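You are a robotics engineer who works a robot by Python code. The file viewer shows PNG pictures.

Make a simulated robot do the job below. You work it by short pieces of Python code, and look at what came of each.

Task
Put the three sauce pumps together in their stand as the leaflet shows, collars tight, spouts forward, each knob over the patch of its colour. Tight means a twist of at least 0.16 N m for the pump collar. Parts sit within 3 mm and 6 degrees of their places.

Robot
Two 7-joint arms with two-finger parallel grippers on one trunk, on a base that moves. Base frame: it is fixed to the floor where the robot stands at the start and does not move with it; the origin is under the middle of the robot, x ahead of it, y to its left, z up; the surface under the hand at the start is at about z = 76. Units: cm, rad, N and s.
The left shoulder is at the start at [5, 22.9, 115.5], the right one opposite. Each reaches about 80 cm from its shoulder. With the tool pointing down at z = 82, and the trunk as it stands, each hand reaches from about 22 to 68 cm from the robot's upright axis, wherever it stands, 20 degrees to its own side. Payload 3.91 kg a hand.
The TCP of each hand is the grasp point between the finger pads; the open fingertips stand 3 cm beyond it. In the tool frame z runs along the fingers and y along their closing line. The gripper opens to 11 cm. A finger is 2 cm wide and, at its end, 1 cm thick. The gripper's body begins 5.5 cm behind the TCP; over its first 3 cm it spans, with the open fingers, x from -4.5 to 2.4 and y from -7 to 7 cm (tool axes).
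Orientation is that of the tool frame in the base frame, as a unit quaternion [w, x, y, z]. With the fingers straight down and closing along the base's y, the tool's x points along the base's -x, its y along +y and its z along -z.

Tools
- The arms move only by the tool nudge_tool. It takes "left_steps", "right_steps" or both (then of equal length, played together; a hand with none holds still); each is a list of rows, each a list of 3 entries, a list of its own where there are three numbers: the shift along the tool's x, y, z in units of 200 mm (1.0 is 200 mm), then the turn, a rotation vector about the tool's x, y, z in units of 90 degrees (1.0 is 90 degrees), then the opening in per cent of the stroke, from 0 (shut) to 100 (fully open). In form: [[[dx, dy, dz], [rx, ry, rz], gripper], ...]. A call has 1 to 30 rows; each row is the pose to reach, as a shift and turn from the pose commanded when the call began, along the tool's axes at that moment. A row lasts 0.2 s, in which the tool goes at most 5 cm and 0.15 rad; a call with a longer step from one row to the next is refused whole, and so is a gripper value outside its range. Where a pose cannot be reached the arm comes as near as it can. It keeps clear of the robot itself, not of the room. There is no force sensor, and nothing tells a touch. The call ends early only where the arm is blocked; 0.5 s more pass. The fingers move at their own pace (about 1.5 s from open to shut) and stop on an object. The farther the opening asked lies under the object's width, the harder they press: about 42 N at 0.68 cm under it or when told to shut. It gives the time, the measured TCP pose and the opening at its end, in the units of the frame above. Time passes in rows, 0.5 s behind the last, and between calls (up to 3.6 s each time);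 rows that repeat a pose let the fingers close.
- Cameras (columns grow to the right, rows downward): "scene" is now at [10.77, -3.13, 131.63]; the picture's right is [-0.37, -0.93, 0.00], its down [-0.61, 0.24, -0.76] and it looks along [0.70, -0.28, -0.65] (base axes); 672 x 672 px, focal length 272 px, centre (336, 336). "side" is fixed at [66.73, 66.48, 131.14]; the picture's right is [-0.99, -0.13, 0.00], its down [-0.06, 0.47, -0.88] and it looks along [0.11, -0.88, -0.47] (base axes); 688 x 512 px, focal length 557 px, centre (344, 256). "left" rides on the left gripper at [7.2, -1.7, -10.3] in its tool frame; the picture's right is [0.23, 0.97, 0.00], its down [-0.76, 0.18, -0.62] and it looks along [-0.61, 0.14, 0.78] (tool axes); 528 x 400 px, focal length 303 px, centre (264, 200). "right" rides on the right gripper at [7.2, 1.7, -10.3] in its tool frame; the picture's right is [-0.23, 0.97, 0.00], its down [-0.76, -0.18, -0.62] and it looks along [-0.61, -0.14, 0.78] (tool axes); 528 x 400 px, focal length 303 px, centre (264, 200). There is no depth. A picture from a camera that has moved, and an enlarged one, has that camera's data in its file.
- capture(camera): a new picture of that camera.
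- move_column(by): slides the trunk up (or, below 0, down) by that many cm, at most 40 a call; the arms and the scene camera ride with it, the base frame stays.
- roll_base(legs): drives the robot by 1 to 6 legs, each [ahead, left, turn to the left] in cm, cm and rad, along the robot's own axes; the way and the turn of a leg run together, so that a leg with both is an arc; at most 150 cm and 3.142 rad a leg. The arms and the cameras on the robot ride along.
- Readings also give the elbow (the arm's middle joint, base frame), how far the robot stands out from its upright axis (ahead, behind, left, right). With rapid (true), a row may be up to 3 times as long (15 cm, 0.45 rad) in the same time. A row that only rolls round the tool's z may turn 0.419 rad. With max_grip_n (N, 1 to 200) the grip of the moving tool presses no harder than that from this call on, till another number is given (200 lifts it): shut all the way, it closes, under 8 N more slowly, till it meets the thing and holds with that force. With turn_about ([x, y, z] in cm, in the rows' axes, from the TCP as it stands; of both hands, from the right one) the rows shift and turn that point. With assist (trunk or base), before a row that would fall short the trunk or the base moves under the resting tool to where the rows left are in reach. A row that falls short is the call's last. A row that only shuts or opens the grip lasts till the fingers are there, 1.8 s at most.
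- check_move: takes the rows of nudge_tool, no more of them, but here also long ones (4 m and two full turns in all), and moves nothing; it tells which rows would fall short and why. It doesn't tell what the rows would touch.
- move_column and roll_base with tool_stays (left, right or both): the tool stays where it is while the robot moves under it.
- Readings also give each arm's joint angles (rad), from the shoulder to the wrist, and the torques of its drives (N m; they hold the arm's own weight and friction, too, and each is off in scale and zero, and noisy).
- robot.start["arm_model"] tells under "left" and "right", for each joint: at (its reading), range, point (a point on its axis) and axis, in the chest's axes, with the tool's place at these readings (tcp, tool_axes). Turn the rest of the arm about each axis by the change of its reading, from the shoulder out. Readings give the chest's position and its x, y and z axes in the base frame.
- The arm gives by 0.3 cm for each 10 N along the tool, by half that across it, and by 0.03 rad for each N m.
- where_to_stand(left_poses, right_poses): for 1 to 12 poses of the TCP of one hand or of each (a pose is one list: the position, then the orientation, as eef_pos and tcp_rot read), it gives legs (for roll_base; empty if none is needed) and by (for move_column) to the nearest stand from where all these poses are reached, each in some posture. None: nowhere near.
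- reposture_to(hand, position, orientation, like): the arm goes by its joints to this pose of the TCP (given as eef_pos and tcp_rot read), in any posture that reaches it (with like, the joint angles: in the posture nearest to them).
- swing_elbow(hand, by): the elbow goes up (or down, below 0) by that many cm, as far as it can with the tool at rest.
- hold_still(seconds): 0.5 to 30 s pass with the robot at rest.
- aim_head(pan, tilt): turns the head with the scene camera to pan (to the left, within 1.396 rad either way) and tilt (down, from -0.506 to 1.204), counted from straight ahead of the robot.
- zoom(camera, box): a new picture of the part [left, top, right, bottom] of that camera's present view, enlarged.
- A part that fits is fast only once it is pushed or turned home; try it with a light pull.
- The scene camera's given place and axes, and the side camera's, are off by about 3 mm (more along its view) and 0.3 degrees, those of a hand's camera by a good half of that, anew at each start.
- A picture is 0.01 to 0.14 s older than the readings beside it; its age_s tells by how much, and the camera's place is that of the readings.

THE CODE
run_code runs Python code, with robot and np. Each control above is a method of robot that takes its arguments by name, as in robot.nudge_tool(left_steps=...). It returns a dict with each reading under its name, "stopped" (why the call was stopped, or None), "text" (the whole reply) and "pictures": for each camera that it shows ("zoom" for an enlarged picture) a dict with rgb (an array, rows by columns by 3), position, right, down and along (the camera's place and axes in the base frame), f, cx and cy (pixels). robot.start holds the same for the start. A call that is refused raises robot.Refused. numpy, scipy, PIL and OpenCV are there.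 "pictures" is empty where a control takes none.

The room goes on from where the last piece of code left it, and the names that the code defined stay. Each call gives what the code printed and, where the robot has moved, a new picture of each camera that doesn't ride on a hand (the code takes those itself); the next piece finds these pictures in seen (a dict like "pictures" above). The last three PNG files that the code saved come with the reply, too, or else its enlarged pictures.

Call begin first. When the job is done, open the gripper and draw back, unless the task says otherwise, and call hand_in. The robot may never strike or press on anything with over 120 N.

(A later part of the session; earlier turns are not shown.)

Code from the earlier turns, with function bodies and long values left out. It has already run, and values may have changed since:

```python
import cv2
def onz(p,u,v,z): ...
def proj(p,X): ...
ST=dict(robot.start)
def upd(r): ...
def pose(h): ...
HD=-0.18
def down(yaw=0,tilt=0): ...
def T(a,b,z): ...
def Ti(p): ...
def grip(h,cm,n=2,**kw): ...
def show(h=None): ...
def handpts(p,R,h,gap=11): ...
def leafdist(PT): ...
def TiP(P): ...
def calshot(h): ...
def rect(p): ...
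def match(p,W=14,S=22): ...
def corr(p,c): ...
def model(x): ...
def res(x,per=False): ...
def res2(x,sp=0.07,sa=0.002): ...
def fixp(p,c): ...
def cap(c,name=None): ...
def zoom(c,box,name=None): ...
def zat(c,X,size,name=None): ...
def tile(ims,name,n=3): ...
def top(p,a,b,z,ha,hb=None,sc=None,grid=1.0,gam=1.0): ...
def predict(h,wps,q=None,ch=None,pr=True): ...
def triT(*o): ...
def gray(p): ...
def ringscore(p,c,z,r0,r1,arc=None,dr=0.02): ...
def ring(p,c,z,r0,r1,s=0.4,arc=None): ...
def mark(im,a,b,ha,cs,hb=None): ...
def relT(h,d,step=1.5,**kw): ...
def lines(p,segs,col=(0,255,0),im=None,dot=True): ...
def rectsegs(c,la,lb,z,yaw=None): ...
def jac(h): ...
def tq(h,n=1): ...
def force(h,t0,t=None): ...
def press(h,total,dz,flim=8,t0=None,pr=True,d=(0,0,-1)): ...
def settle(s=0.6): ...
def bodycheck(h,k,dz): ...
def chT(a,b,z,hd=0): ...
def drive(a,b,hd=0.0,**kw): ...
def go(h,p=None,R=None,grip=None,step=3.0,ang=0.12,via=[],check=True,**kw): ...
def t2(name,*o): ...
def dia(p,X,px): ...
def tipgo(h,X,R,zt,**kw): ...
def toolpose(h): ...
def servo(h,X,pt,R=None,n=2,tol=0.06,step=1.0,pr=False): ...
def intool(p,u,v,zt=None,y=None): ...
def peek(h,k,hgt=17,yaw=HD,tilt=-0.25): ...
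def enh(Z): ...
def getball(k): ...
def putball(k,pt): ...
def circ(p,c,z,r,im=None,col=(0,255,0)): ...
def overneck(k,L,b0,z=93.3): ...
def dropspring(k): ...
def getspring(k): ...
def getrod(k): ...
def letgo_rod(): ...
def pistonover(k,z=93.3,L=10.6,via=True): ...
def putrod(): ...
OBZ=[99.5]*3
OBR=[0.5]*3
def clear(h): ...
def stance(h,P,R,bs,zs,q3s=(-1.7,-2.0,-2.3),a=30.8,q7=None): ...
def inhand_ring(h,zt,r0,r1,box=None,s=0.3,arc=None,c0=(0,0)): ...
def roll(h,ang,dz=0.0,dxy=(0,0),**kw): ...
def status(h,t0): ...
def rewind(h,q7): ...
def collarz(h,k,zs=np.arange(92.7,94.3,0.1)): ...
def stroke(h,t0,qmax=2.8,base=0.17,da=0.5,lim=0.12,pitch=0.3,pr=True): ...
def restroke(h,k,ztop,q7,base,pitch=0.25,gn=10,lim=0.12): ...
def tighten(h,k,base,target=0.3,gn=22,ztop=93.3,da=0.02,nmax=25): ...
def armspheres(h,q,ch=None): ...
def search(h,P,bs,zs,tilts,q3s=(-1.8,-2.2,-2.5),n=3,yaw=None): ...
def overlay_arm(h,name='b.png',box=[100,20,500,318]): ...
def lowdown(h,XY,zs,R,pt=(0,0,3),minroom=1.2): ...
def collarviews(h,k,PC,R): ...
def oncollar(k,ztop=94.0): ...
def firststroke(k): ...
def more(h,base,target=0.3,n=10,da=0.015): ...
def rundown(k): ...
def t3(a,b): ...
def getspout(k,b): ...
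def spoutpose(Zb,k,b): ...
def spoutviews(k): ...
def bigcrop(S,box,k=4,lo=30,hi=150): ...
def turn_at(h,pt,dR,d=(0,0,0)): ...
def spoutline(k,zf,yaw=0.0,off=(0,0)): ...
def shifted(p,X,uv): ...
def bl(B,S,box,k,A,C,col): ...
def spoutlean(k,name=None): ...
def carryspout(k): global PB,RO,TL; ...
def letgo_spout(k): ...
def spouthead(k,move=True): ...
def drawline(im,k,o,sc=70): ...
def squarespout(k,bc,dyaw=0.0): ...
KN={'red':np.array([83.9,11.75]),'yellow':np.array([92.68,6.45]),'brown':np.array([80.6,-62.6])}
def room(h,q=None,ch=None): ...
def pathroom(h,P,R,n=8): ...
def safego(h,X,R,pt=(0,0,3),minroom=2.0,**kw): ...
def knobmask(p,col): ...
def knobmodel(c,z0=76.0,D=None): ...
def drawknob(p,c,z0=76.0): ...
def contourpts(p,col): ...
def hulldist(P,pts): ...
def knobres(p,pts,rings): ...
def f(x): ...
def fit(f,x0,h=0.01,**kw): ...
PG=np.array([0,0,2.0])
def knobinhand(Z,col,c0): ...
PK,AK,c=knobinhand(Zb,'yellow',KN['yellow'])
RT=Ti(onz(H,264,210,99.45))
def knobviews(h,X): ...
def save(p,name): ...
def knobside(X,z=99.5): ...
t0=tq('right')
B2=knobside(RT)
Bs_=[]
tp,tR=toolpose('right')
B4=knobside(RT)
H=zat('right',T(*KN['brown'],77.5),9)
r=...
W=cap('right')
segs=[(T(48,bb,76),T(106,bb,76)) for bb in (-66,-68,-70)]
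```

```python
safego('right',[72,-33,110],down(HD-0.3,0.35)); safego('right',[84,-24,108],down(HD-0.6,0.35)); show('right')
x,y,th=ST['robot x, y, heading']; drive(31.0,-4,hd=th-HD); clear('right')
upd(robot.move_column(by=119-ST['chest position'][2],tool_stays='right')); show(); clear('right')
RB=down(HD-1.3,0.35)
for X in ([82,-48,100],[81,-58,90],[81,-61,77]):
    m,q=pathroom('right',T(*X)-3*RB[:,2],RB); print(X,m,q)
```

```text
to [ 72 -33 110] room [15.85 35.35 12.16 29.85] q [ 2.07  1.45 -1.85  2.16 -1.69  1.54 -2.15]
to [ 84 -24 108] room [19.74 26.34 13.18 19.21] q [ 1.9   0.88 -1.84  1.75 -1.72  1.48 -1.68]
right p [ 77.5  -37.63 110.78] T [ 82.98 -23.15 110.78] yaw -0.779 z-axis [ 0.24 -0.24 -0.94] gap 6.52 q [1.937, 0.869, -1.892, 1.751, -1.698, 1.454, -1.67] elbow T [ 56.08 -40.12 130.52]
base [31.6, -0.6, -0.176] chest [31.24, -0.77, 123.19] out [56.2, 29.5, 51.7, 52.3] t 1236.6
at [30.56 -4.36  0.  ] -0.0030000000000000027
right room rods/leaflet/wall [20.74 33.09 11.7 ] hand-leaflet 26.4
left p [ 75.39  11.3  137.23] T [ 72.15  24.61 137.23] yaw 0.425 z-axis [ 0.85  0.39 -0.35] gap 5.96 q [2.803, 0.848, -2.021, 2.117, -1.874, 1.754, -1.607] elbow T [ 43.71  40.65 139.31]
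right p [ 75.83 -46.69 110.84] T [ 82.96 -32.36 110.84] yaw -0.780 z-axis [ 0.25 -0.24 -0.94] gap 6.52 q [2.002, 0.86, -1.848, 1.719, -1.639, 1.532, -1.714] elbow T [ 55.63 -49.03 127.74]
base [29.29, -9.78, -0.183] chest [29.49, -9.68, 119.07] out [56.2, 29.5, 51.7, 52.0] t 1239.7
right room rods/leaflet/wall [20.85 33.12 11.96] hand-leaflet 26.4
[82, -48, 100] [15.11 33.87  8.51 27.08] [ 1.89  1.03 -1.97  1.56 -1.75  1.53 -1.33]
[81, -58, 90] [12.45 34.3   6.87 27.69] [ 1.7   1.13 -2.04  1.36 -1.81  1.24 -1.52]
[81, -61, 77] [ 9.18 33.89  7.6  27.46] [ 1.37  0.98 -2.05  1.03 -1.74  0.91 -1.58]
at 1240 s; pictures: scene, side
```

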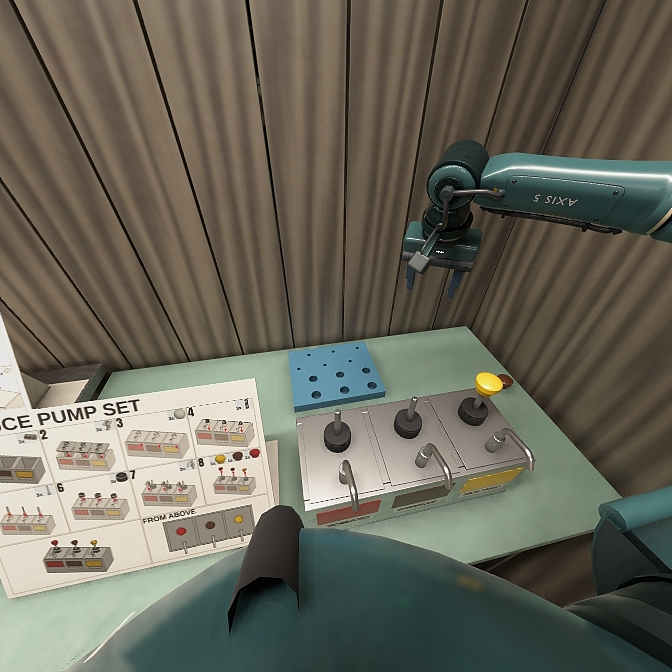

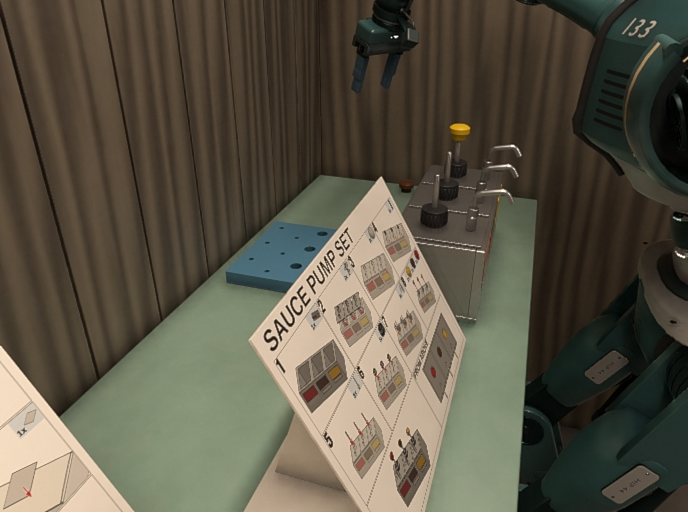

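```python
hp=TiP(handpts(T(81,-60.8,77.85)-RB@PG,RB,'right',6.5)); print('hand extent',hp.min(0),hp.max(0))
safego('right',[82,-48,100],RB); safego('right',[81,-57,91],RB); show('right'); clear('right')
safego('right',[*KN['brown'],83],RB,pt=PG,step=2); settle(); show('right'); clear('right')
H=zat('right',T(*KN['brown'],77.5),8); pts=contourpts(H,'brown'); r=fit(lambda x:knobres(H,pts,knobmodel(x,76)),KN['brown']); print(r.x,np.median(np.abs(r.fun)))
tile([drawknob(H,r.x),cap('right')],'a.png')
```

```text
hand extent [ 72.46 -64.27  76.91] [ 88.19 -45.39  91.6 ]
to [ 82 -48 100] room [15.11 33.87  8.51 27.08] q [ 1.89  1.03 -1.97  1.56 -1.75  1.53 -1.33]
to [ 81 -57  91] room [13.69 41.92  7.01 36.83] q [ 1.75  1.13 -2.07  1.39 -1.8   1.27 -1.5 ]
right p [ 69.46 -69.57  93.8 ] T [ 80.79 -56.01  93.8 ] yaw -1.483 z-axis [ 0.03 -0.34 -0.94] gap 6.52 q [1.735, 1.126, -2.04, 1.395, -1.812, 1.278, -1.497] elbow T [ 50.24 -54.13 120.45]
base [29.29, -9.78, -0.183] chest [29.43, -9.65, 118.77] out [55.5, 29.5, 51.7, 56.4] t 1243.0
right room rods/leaflet/wall [13.73 42.75  6.99] hand-leaflet 43.4
to [ 81.  -60.8  83. ] room [12.18 42.75  7.06 43.88] q [ 1.52  1.05 -2.07  1.15 -1.76  1.02 -1.59]
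right p [ 68.83 -73.56  84.84] T [ 80.89 -60.05  84.84] yaw -1.474 z-axis [ 0.03 -0.35 -0.94] gap 6.52 q [1.506, 1.047, -2.066, 1.143, -1.765, 1.018, -1.588] elbow T [ 52.76 -52.89 116.84]
base [29.29, -9.78, -0.183] chest [29.43, -9.63, 119.02] out [55.6, 29.5, 51.7, 58.9] t 1245.2
right room rods/leaflet/wall [12.05 42.84  7.75] hand-leaflet 48.0
[ 80.84 -60.96] 4.403292157727961
at 1245 s; pictures: scene, side, a.png
```

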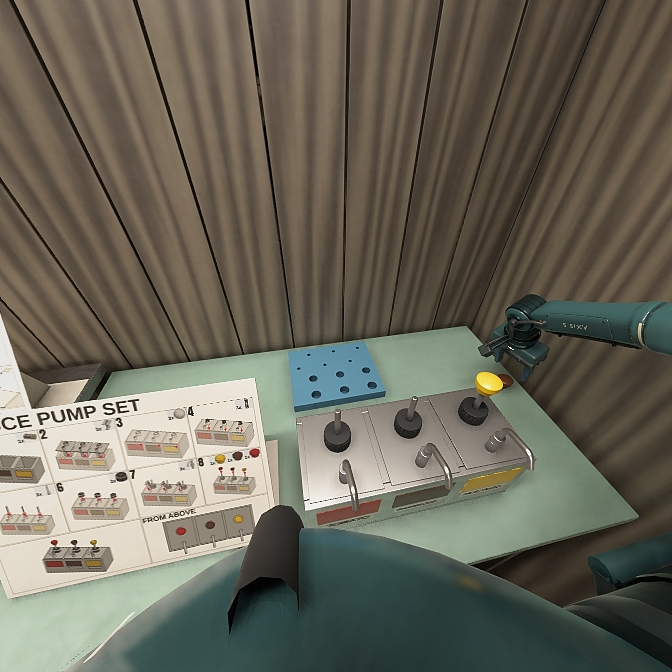

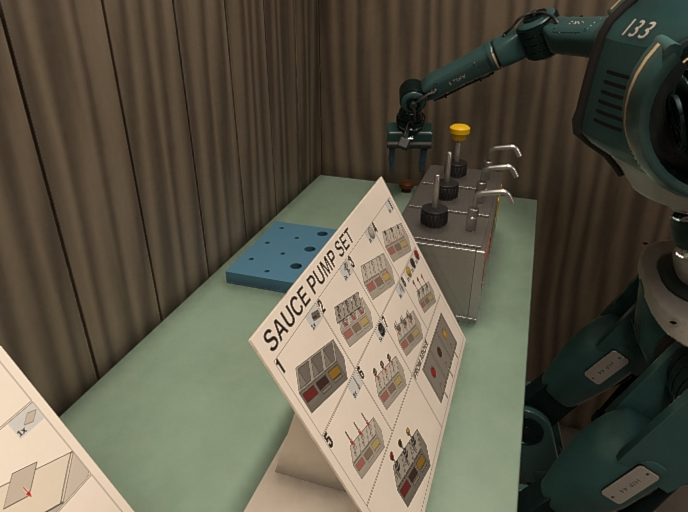

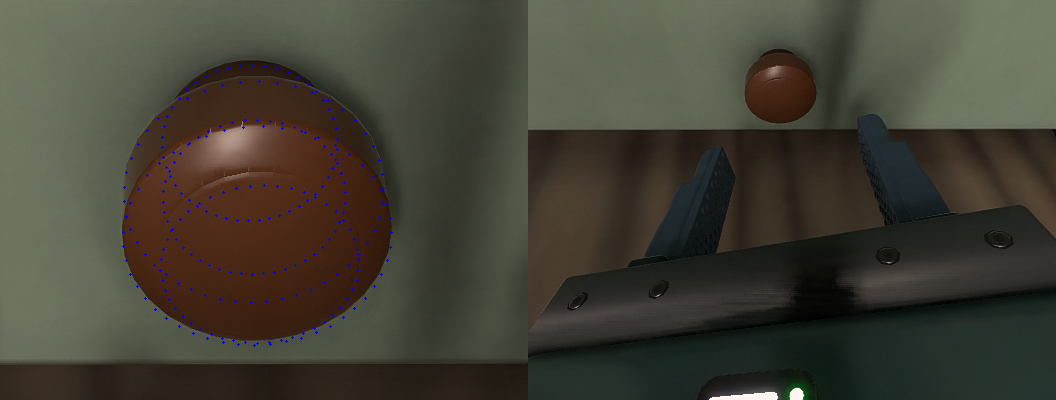

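```python
def contourpts(p,col,c=None):
    a=p['rgb'].astype(float); a=cv2.GaussianBlur(a,(0,0),1.0); r,g,b_=a[...,0],a[...,1],a[...,2]
    m={'yellow':(r>1.6*b_+10)&(r>g*1.1),'red':(r>1.5*g),'brown':(r>1.08*g)}[col].astype(np.uint8)
    if c is not None:
        roi=np.zeros(m.shape,np.uint8); cv2.fillConvexPoly(roi,cv2.convexHull(proj(p,np.vstack(knobmodel(c))).astype(np.int32)),1); m&=cv2.dilate(roi,np.ones((25,25),np.uint8))
    m=cv2.morphologyEx(m,cv2.MORPH_OPEN,np.ones((3,3),np.uint8))
    cs,_=cv2.findContours(m,cv2.RETR_EXTERNAL,cv2.CHAIN_APPROX_NONE); return (max(cs,key=cv2.contourArea)[:,0].astype(float)+.5)[::3]
def knobinhand(Z,col,c0):
    pts=contourpts(Z,col,c0); r=fit(lambda x:knobres(Z,pts,knobmodel(x,76)),c0); tp,tR=Z['tool']
    PK=tR.T@(T(*r.x,76)-tp); ax=tR.T@np.array([0,0,-1.]); print('centre',r.x,'res',np.median(np.abs(r.fun)),'bottom in tool',PK,'axis',ax); return PK,ax,r.x
_,_,c=knobinhand(H,'brown',r.x); assert np.linalg.norm(c-[80.85,-60.87])<0.15; KN['brown']=c
print(servo('right',[*c,79.6],PG,RB,n=2,step=1.5)); print(servo('right',[*c,77.85],PG,RB,n=3)); clear('right')
Za=zoom('right',[150,50,378,223])
print('gap',grip('right',0,n=3,max_grip_n=35)); settle(); Zb=zoom('right',[150,50,378,223]); Sb=zat('side',T(*c,77.5),8)
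PK,AK,c2=knobinhand(Zb,'brown',c)
tile([Za,drawknob(Zb,c2),Sb],'a.png',n=2)
```

```text
centre [ 80.83 -60.88] res 0.40492986135388953 bottom in tool [ 2.3  -0.26  8.54] axis [0.35 0.   0.94]
[ 0.11 -0.01 -0.09]
[-0.01  0.   -0.05]
right room rods/leaflet/wall [10.5  42.85  7.45] hand-leaflet 48.9
gap 3.85
centre [ 80.83 -60.87] res 1.816621546464759 bottom in tool [ 0.62 -0.01  3.7 ] axis [ 0.34 -0.    0.94]
at 1250 s; pictures: scene, side, a.png
```

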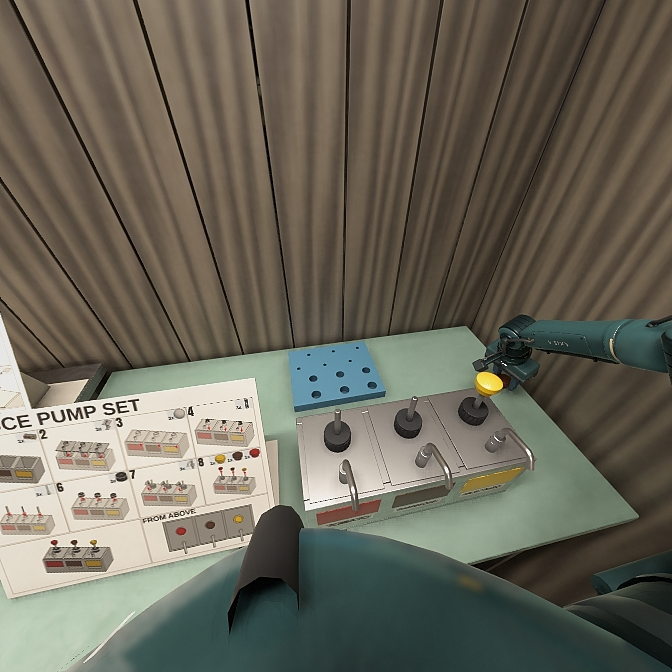

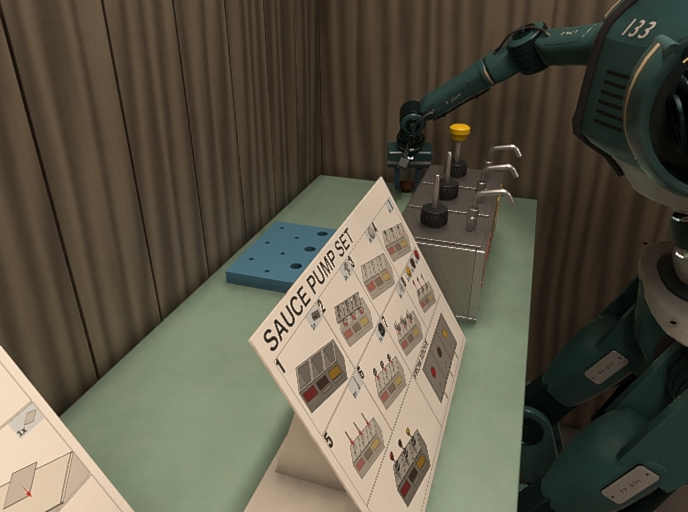

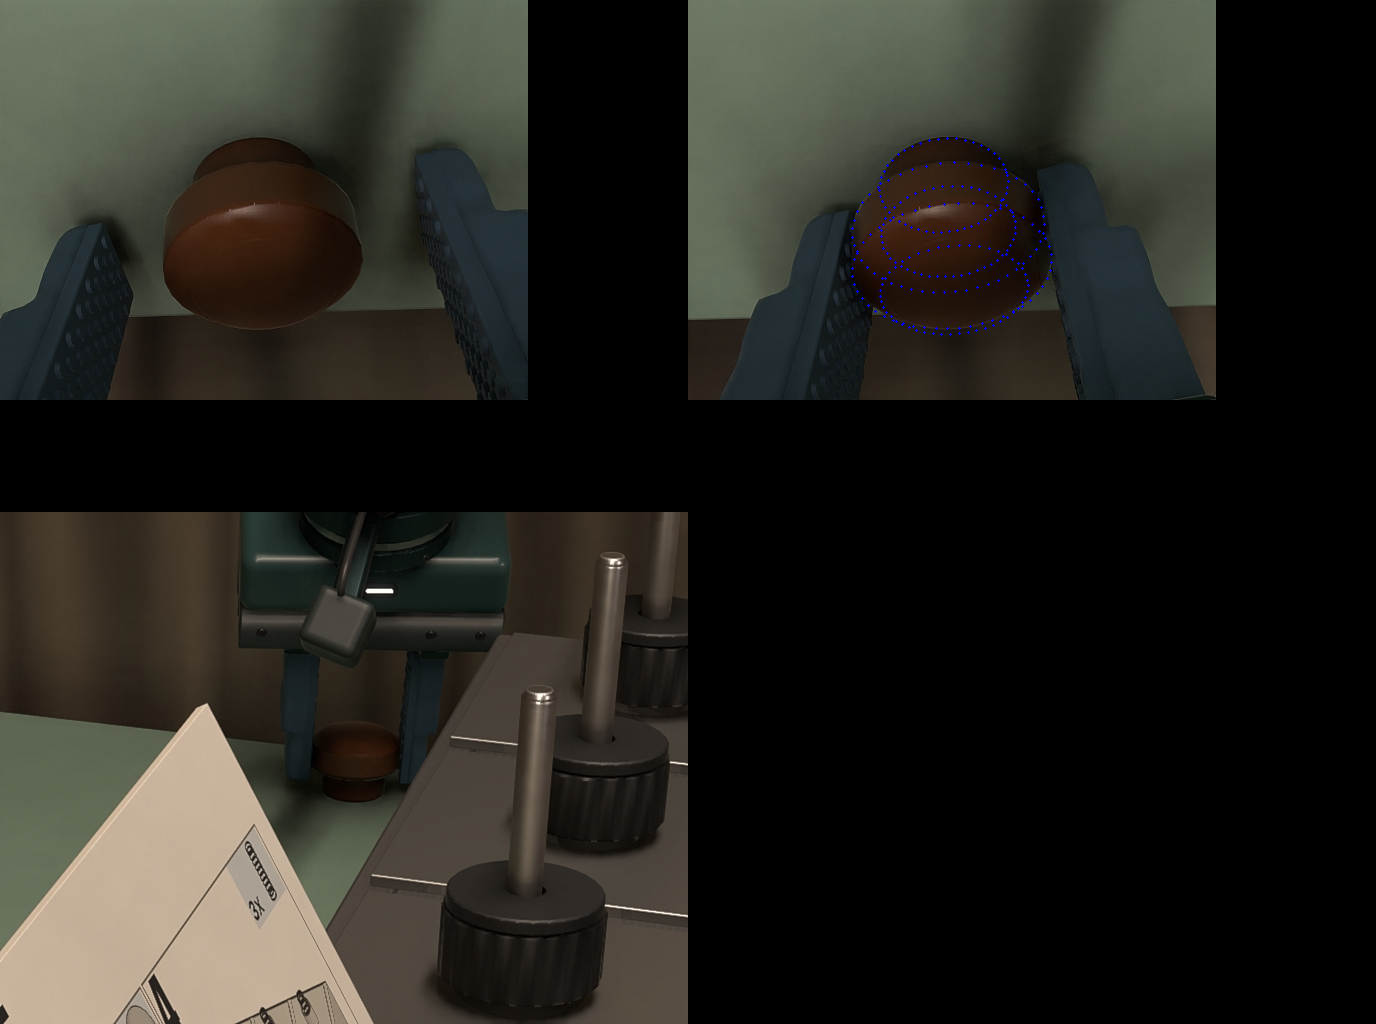

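```python
TK=np.arctan2(AK[0],AK[2]); print(TK)
safego('right',[*c,84],RB,pt=PG,step=1.5); safego('right',[81,-57,91],RB); safego('right',[82,-48,103],RB); safego('right',[82,-32,108],down(HD-0.5,TK))
upd(robot.move_column(by=125-ST['chest position'][2],tool_stays='right')); RQ=down(HD,TK)
safego('right',[65.9,-23.6,106],RQ,pt=PK,minroom=3.5); safego('right',[65.9,-23.6,103],RQ,pt=PK,minroom=3.5); settle(); show('right'); clear('right')
H=zat('right',T(65.9,-23.6,99.5),6); S=zat('side',T(65.9,-23.6,101),8); Zc=zoom('right',[150,50,378,223])
tile([H,S,Zc],'a.png',n=2)
```

```text
0.346209559938095
to [ 80.8 -60.9  84. ] room [10.73 42.84  7.47 48.05] q [ 1.52  1.07 -2.05  1.17 -1.77  1.04 -1.59]
to [ 81 -57  91] room [12.62 42.85  6.94 43.36] q [ 1.71  1.13 -2.01  1.39 -1.82  1.28 -1.5 ]
to [ 82 -48 103] room [14.23 42.48  6.92 36.87] q [ 1.92  1.03 -1.92  1.55 -1.74  1.6  -1.36]
to [ 82 -32 108] room [16.98 32.5   8.36 26.34] q [ 2.    0.9  -1.82  1.81 -1.63  1.53 -1.76]
to [ 65.9 -23.6 106. ] room [18.38 28.89  8.41 22.86] q [ 1.86  1.04 -1.76  2.48 -1.78  1.45 -1.68]
to [ 65.9 -23.6 103. ] room [15.73 27.23  8.36 21.21] q [ 1.37  1.04 -1.39  2.48 -1.97  1.6  -1.73]
right p [ 59.81 -34.89 106.51] T [ 65.09 -23.62 106.51] yaw -0.180 z-axis [ 0.33 -0.05 -0.94] gap 3.85 q [1.887, 1.028, -1.934, 2.491, -1.894, 1.346, -1.637] elbow T [ 52.68 -52.64 130.05]
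base [29.29, -9.78, -0.183] chest [29.48, -9.63, 125.17] out [46.5, 29.5, 51.7, 54.9] t 1260.3
right room rods/leaflet/wall [15.75 27.33  8.66] hand-leaflet 21.2
at 1260 s; pictures: scene, side, a.png
```

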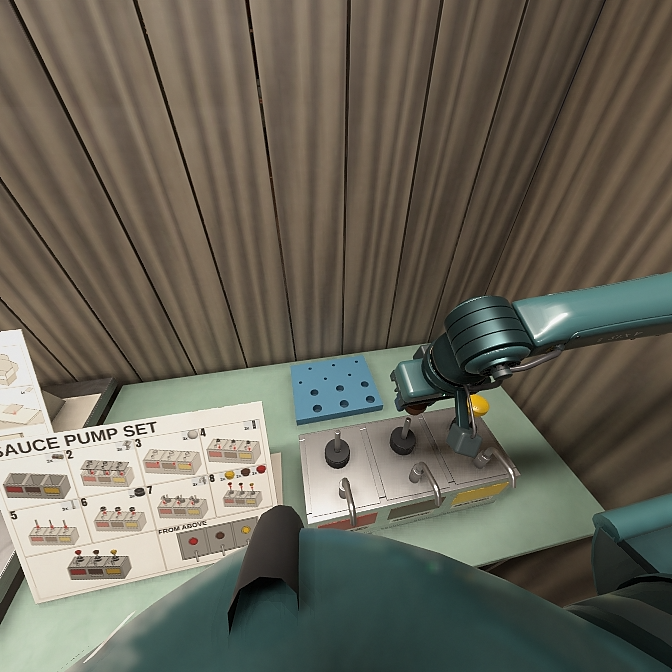

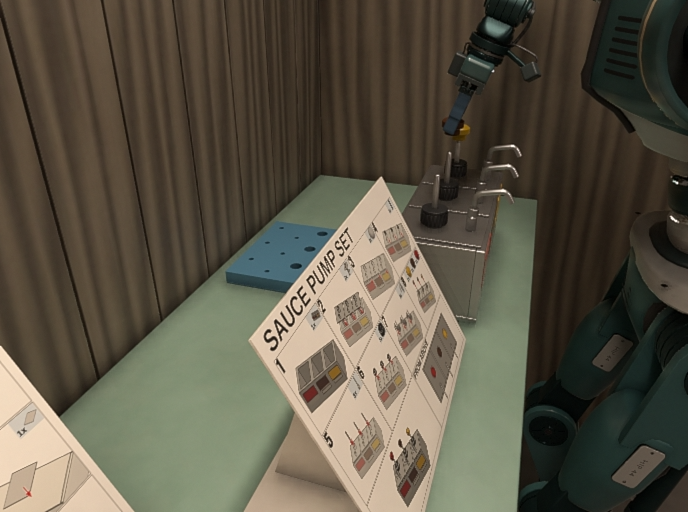

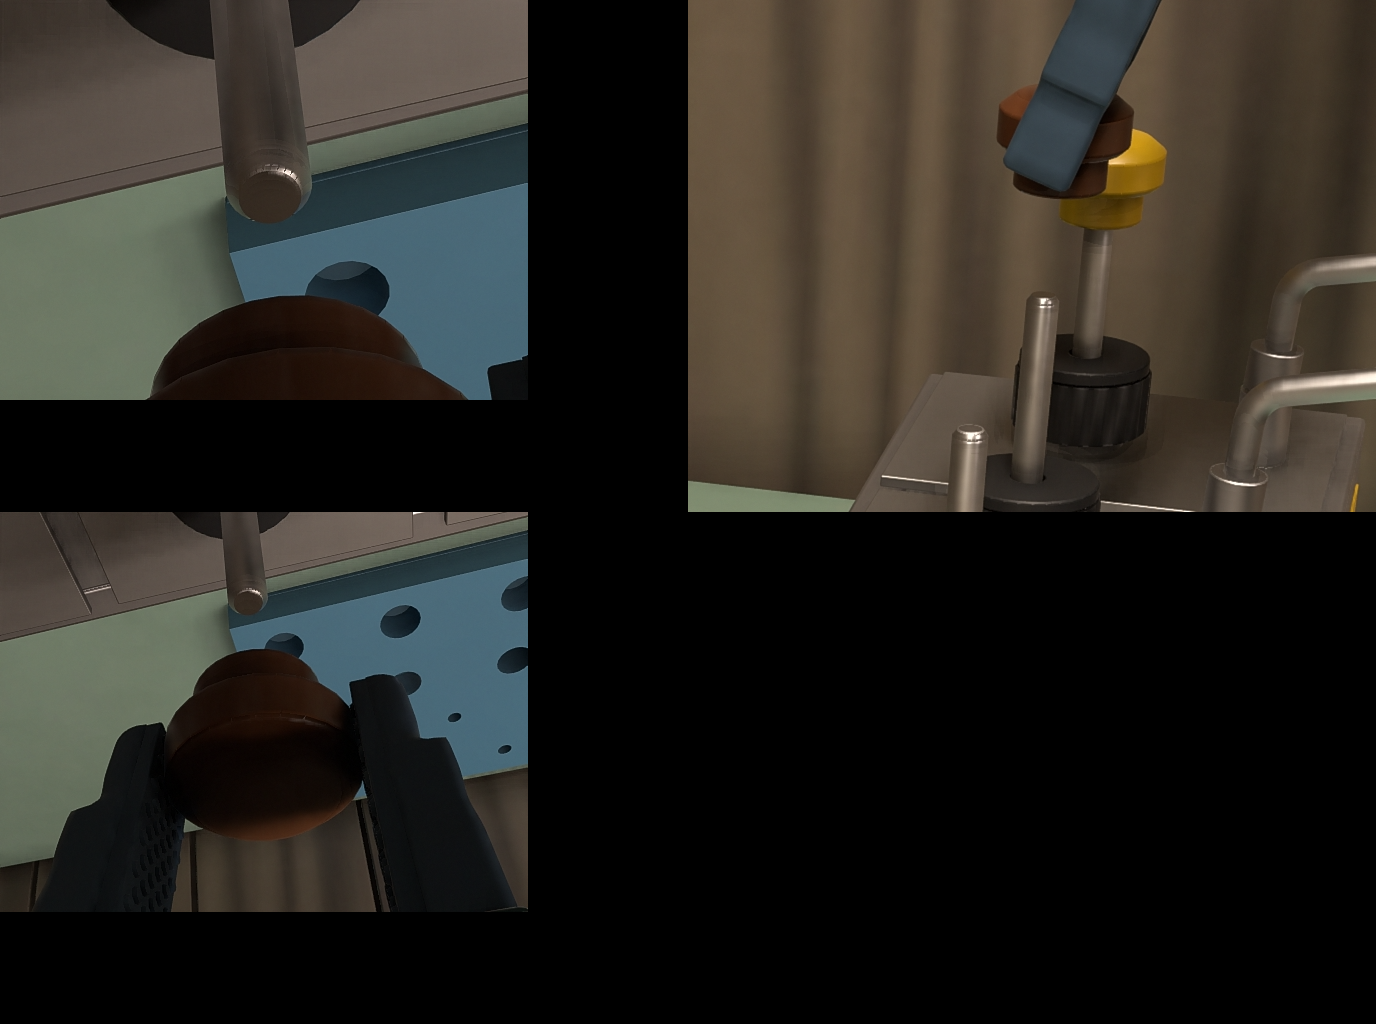

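```python
RT=Ti(onz(H,271,197,99.45)); print(RT)
RQ=down(HD-0.6,TK); safego('right',[RT[0],RT[1],103],RQ,pt=PK,minroom=3.5); upd(robot.move_column(by=2,tool_stays='right')); settle(); show('right')
H=zat('right',T(*RT),6); save(circ(H,RT,99.45,.33),'b.png')
print(servo('right',[RT[0],RT[1],101.2],PK,RQ,n=2,step=1.5)); 
print(servo('right',[RT[0],RT[1],100.05],PK,RQ,n=3,tol=0.05)); H2,S2=knobviews('right',RT); show('right')
```

```text
[ 65.91 -23.53  99.45]
to [ 65.9 -23.5 103. ] room [15.59 24.64  8.65 19.27] q [ 1.58  0.87 -1.61  2.41 -1.88  1.73 -1.01]
right p [ 60.23 -34.49 106.66] T [ 65.43 -23.15 106.66] yaw -0.774 z-axis [ 0.24 -0.23 -0.94] gap 3.85 q [1.833, 0.824, -1.937, 2.405, -1.864, 1.52, -0.953] elbow T [ 57.66 -48.55 132.03]
base [29.29, -9.78, -0.183] chest [29.39, -9.62, 126.64] out [46.5, 29.5, 51.7, 51.1] t 1263.5
[0.16 0.05 0.03]
[0.09 0.03 0.01]
knob bottom [ 66.   -23.49 100.05] axis [-0. -0. -1.]
right p [ 60.26 -34.54 103.74] T [ 65.47 -23.19 103.74] yaw -0.784 z-axis [ 0.24 -0.24 -0.94] gap 3.85 q [1.758, 0.806, -1.983, 2.388, -1.965, 1.492, -0.915] elbow T [ 58.34 -47.81 130.14]
base [29.29, -9.78, -0.183] chest [29.39, -9.62, 126.64] out [46.5, 29.5, 51.7, 50.8] t 1267.3
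at 1267 s; pictures: scene, side, b.png, a.png
```

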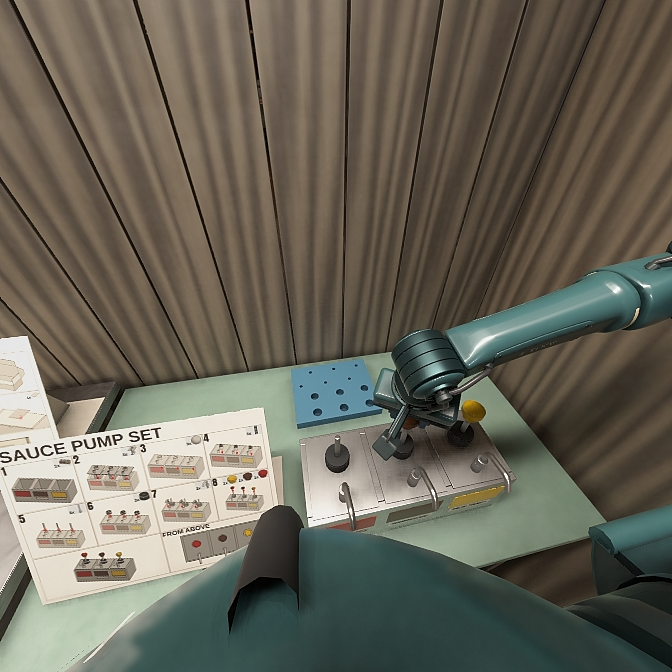

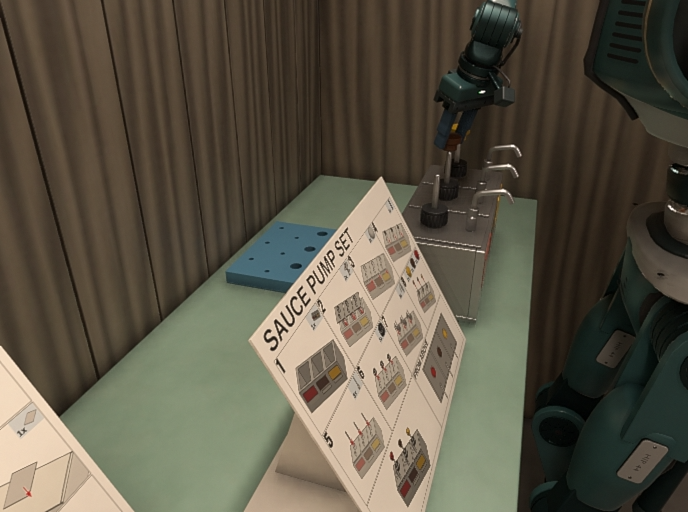

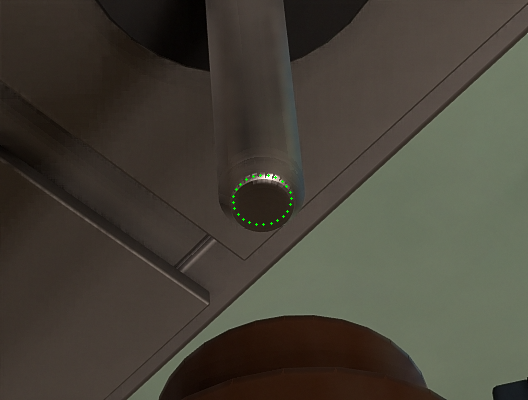

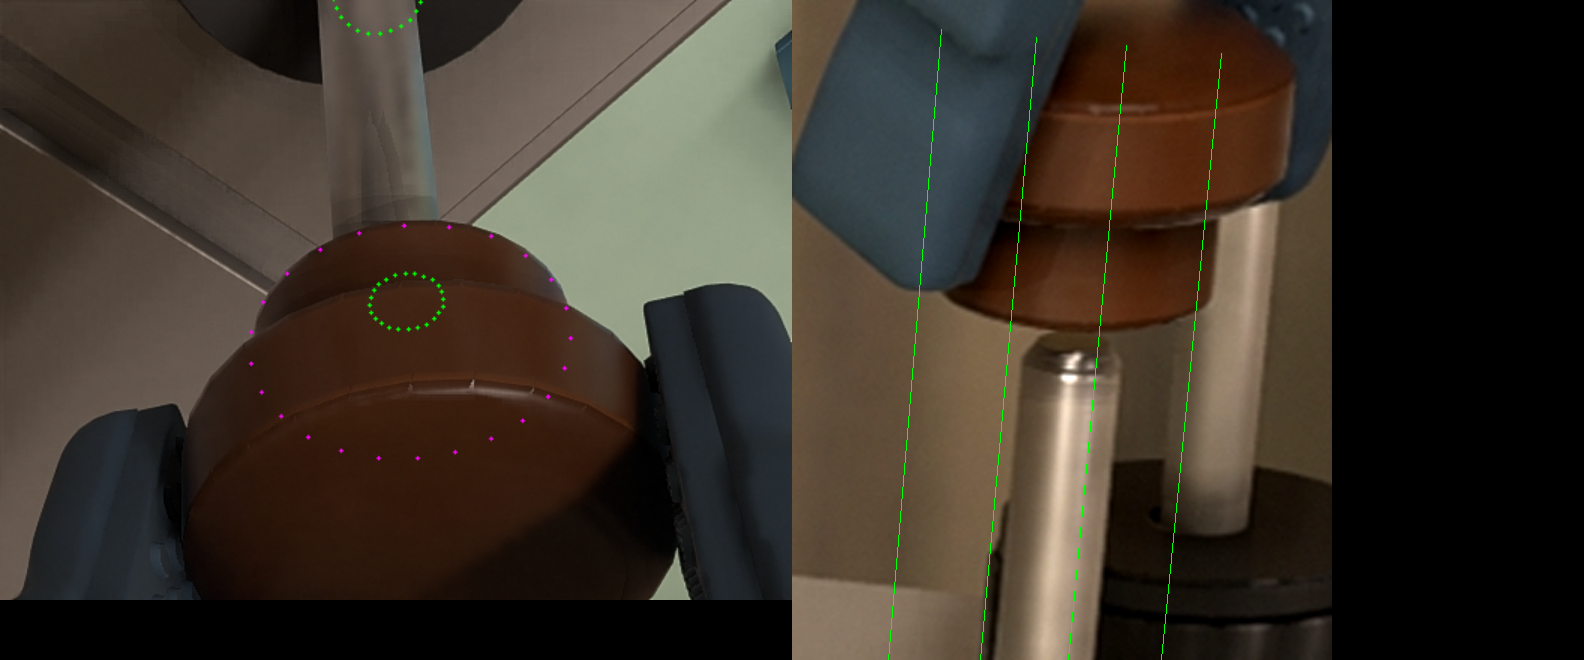

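```python
print(servo('right',[65.99,-23.62,99.9],PK,RQ,n=3,tol=0.04)); H2,S2=knobviews('right',RT)
tp,tR=toolpose('right'); k=Ti(tp+tR@PK); assert np.linalg.norm(k[:2]-[65.99,-23.62])<0.13
t0=tq('right'); B0=knobside(RT)
d,F=press('right',2.6,0.2,flim=8,t0=t0); tp,tR=toolpose('right'); print('knob bottom',Ti(tp+tR@PK)); B1=knobside(RT); tile([B0,B1],'b.png')
```

```text
[ 0.01 -0.02 -0.  ]
knob bottom [ 66.   -23.65  99.9 ] axis [-0. -0. -1.]
0.20 [ 65.37 -23.24 103.45] [ 1.16  0.64  1.11 -0.09  0.31 -0.07]
0.40 [ 65.4  -23.27 103.19] [ 0.22  0.84  1.28 -0.17  0.14 -0.11]
0.60 [ 65.46 -23.3  102.97] [ 0.02  0.42  1.44 -0.11  0.14 -0.03]
0.80 [ 65.44 -23.24 102.74] [ 0.25  0.43  1.73 -0.08  0.18 -0.03]
1.00 [ 65.45 -23.17 102.66] [ 0.41  0.99  1.12 -0.22  0.17 -0.07]
1.20 [ 65.38 -23.22 102.4 ] [ 0.57  1.02  0.99 -0.21  0.19 -0.09]
1.40 [ 65.44 -23.22 102.15] [ 0.68  0.91  1.1  -0.2   0.23 -0.08]
1.60 [ 65.5  -23.3  102.04] [ 1.01  0.55  3.14 -0.08  0.35 -0.04]
1.80 [ 65.49 -23.28 102.04] [ 1.56  0.65  5.95 -0.22  0.53 -0.12]
2.00 [ 65.47 -23.26 102.04] [-0.18 -0.95 12.51 -0.04  0.35 -0.  ]
knob bottom [ 65.99 -23.63  98.38]
at 1274 s; pictures: scene, side, a.png, b.png
```

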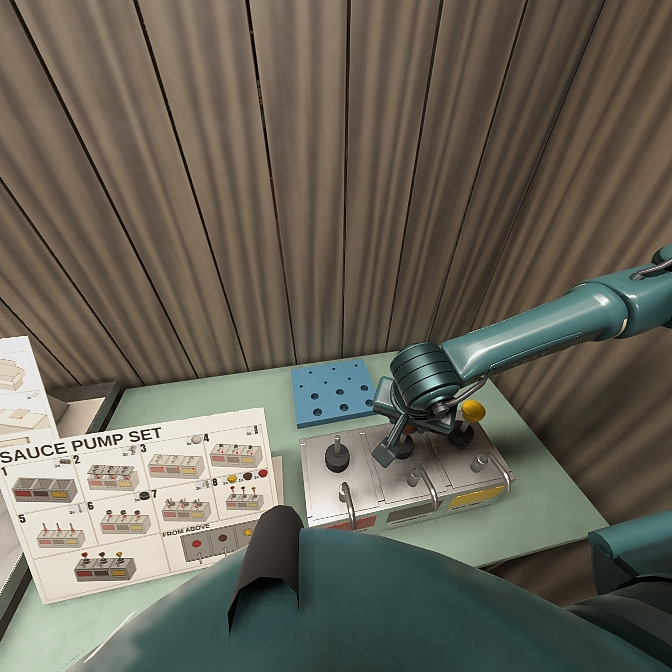

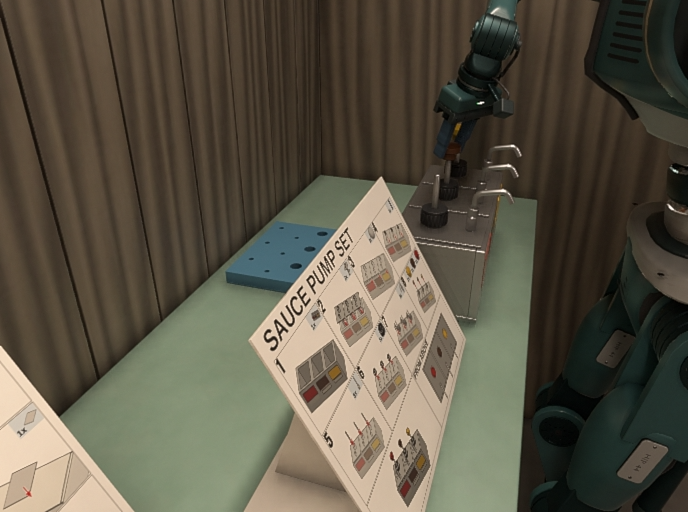

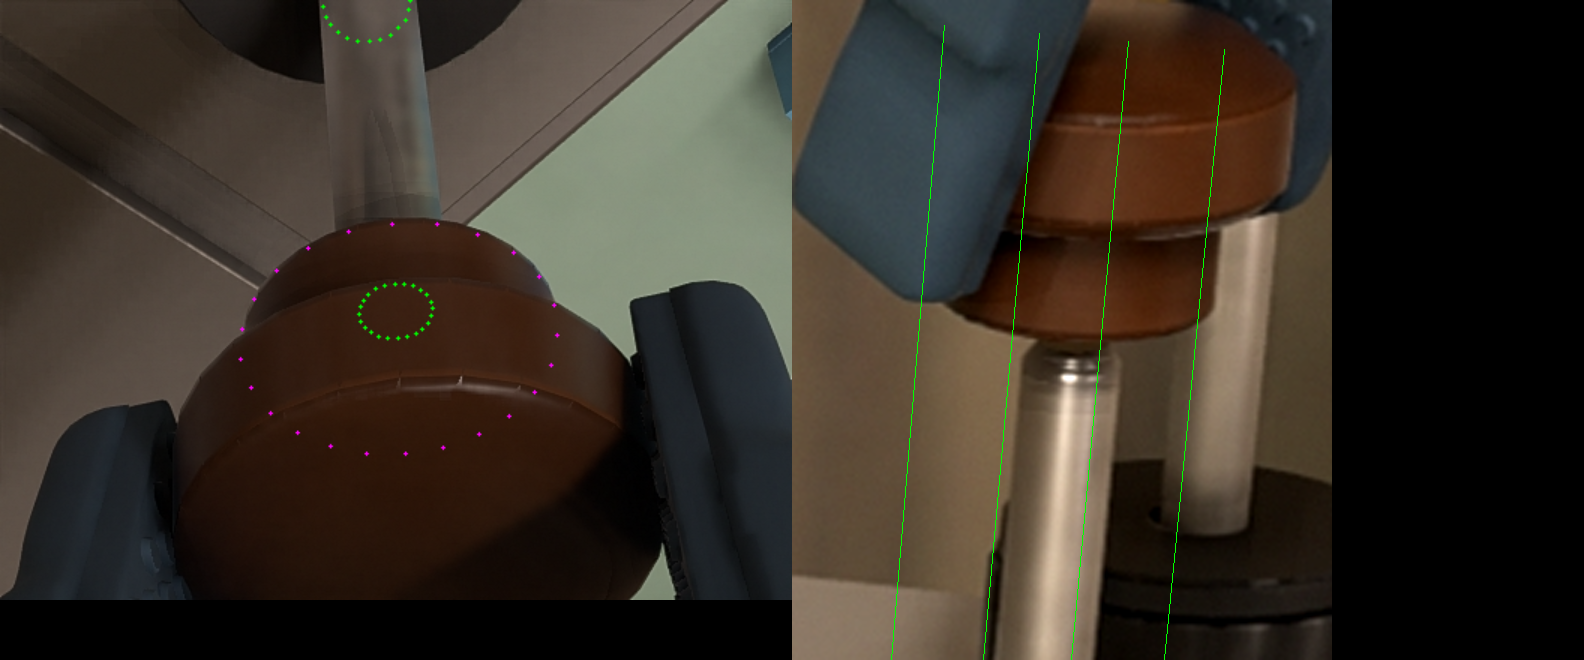

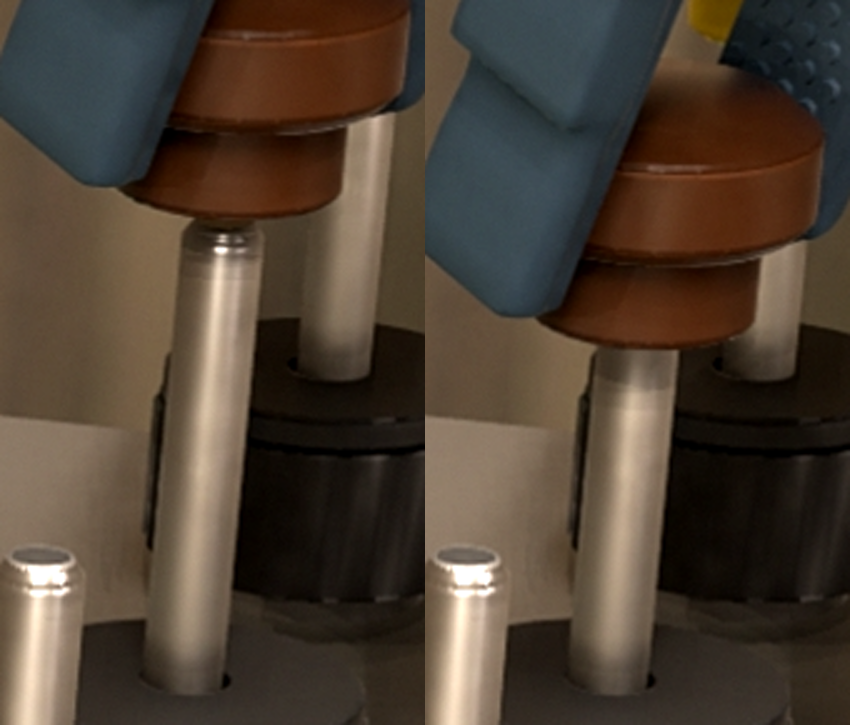

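```python
d,F=press('right',1.5,0.15,flim=27,t0=t0); tp,tR=toolpose('right'); print('knob bottom',Ti(tp+tR@PK)); B2=knobside(RT,100.0)
z0=pose('right')[0][2]
def pulltest(h,F,z0,X,B2,rise=1.8):
    Bs_=[]
    for i in range(16):
        relT(h,[0,0,0.3],step=1.0); F=status(h,t0); B=knobside(X,100.0); Bs_.append(B)
        sh=cv2.phaseCorrelate(B2[660:725,250:400].mean(2).astype(np.float32),B[660:725,250:400].mean(2).astype(np.float32))[0]
        if F[2]<-6 or abs(sh[1])>5 or pose(h)[0][2]>z0+rise: break
    print('collar shift',sh); return Bs_
Bs_=pulltest('right',F,z0,RT,B2); tile([B2,Bs_[-2],Bs_[-1]],'a.png')
```

```text
0.15 [ 65.37 -23.18 102.06] [-0.12 -1.33 16.27 -0.14  0.36 -0.03]
0.30 [ 65.37 -23.18 102.06] [-0.62 -1.84 19.97 -0.13  0.41 -0.02]
0.45 [ 65.36 -23.16 102.06] [-0.77 -2.22 24.46 -0.2   0.45 -0.05]
0.60 [ 65.37 -23.15 102.05] [-1.08 -2.39 26.91 -0.26  0.43 -0.07]
0.75 [ 65.38 -23.15 102.04] [-1.1  -2.95 29.02 -0.21  0.44 -0.05]
knob bottom [ 65.93 -23.54  98.32]
q7 -0.89  tau7 0.08 pos [ 65.39 -23.19 102.04] F [ 0.49  2.66 19.18] gap 3.85
q7 -0.89  tau7 0.08 pos [ 65.42 -23.19 102.05] F [-0.69  2.44 13.87] gap 3.85
q7 -0.90  tau7 0.07 pos [ 65.54 -23.14 102.  ] F [0.35 3.26 6.24] gap 3.85
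q7 -0.90  tau7 0.06 pos [ 65.56 -23.18 102.04] F [ 1.29  3.49 -0.32] gap 3.85
q7 -0.90  tau7 0.15 pos [ 65.54 -23.31 102.35] F [ 2.27  4.41 -2.29] gap 3.85
q7 -0.91  tau7 0.08 pos [ 65.4  -23.29 102.54] F [ 1.15  3.27 -1.51] gap 3.85
q7 -0.90  tau7 0.17 pos [ 65.43 -23.2  103.  ] F [-0.46 -0.68 -1.86] gap 3.85
q7 -0.90  tau7 0.17 pos [ 65.53 -23.12 103.15] F [ 1.35  1.6  -1.8 ] gap 3.85
q7 -0.91  tau7 0.09 pos [ 65.46 -23.15 103.5 ] F [-0.41 -1.1  -2.41] gap 3.85
q7 -0.91  tau7 0.15 pos [ 65.46 -23.08 103.68] F [ 1.31  0.06 -0.85] gap 3.85
q7 -0.91  tau7 0.12 pos [ 65.41 -23.29 104.12] F [ 0.01 -1.44 -1.62] gap 3.85
collar shift (-0.17483385017905562, 0.22295543029059672)
at 1281 s; pictures: scene, side, a.png
```

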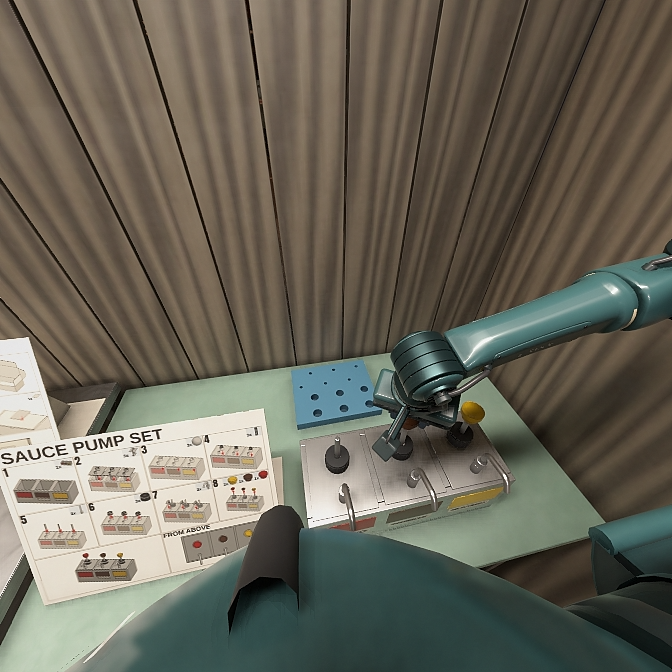

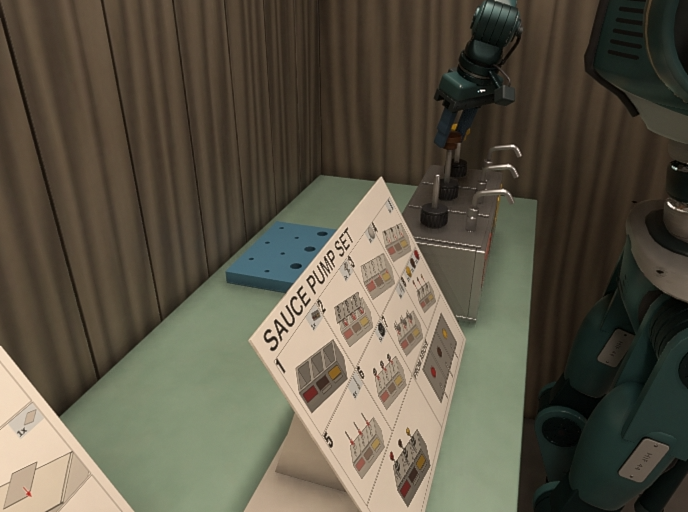

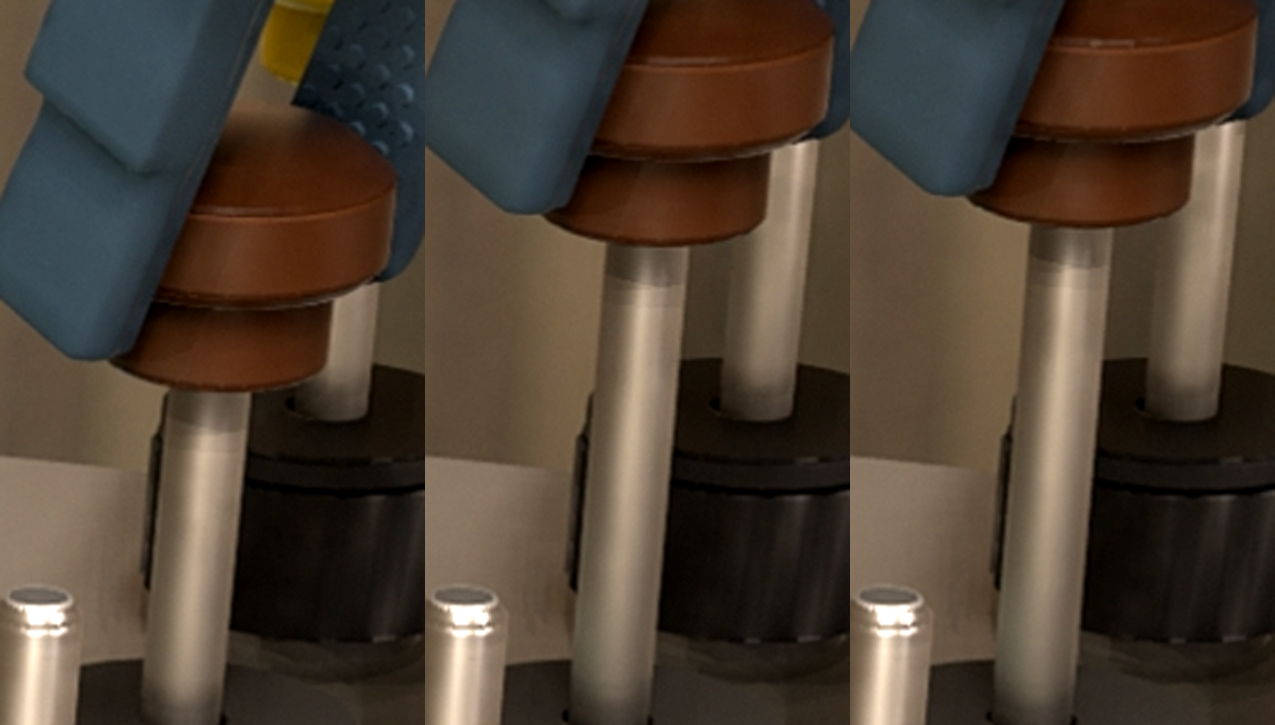

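```python
def setdown(h):
    d,F=press(h,2.9,0.3,flim=8,t0=t0,pr=False); status(h,t0); tp,tR=toolpose(h); print('knob bottom',Ti(tp+tR@PK))
    relT(h,[0,0,0.25],step=1.0); status(h,t0)
    print(grip(h,6.5,n=2)); relT(h,[0,0,3],step=1.0); relT(h,[0,0,3],step=2); settle()
setdown('right'); OBZ[1]=101.4; OBR[1]=2.0
B4=knobside(RT,100.0); tile([B2,B4],'a.png'); show('right')
```

```text
q7 -0.89  tau7 0.18 pos [ 65.5  -23.13 102.  ] F [-0.32 -1.6  16.81] gap 3.85
knob bottom [ 66.06 -23.59  98.37]
q7 -0.89  tau7 0.08 pos [ 65.5  -23.14 102.01] F [0.44 2.86 6.77] gap 3.85
6.54
right p [ 60.18 -34.51 107.88] T [ 65.39 -23.18 107.88] yaw -0.784 z-axis [ 0.24 -0.24 -0.94] gap 6.54 q [1.861, 0.827, -1.922, 2.412, -1.831, 1.538, -0.949] elbow T [ 57.45 -48.62 132.41]
base [29.29, -9.78, -0.183] chest [29.35, -9.7, 126.73] out [46.5, 29.5, 51.6, 51.1] t 1289.9
at 1290 s; pictures: scene, side, a.png
```

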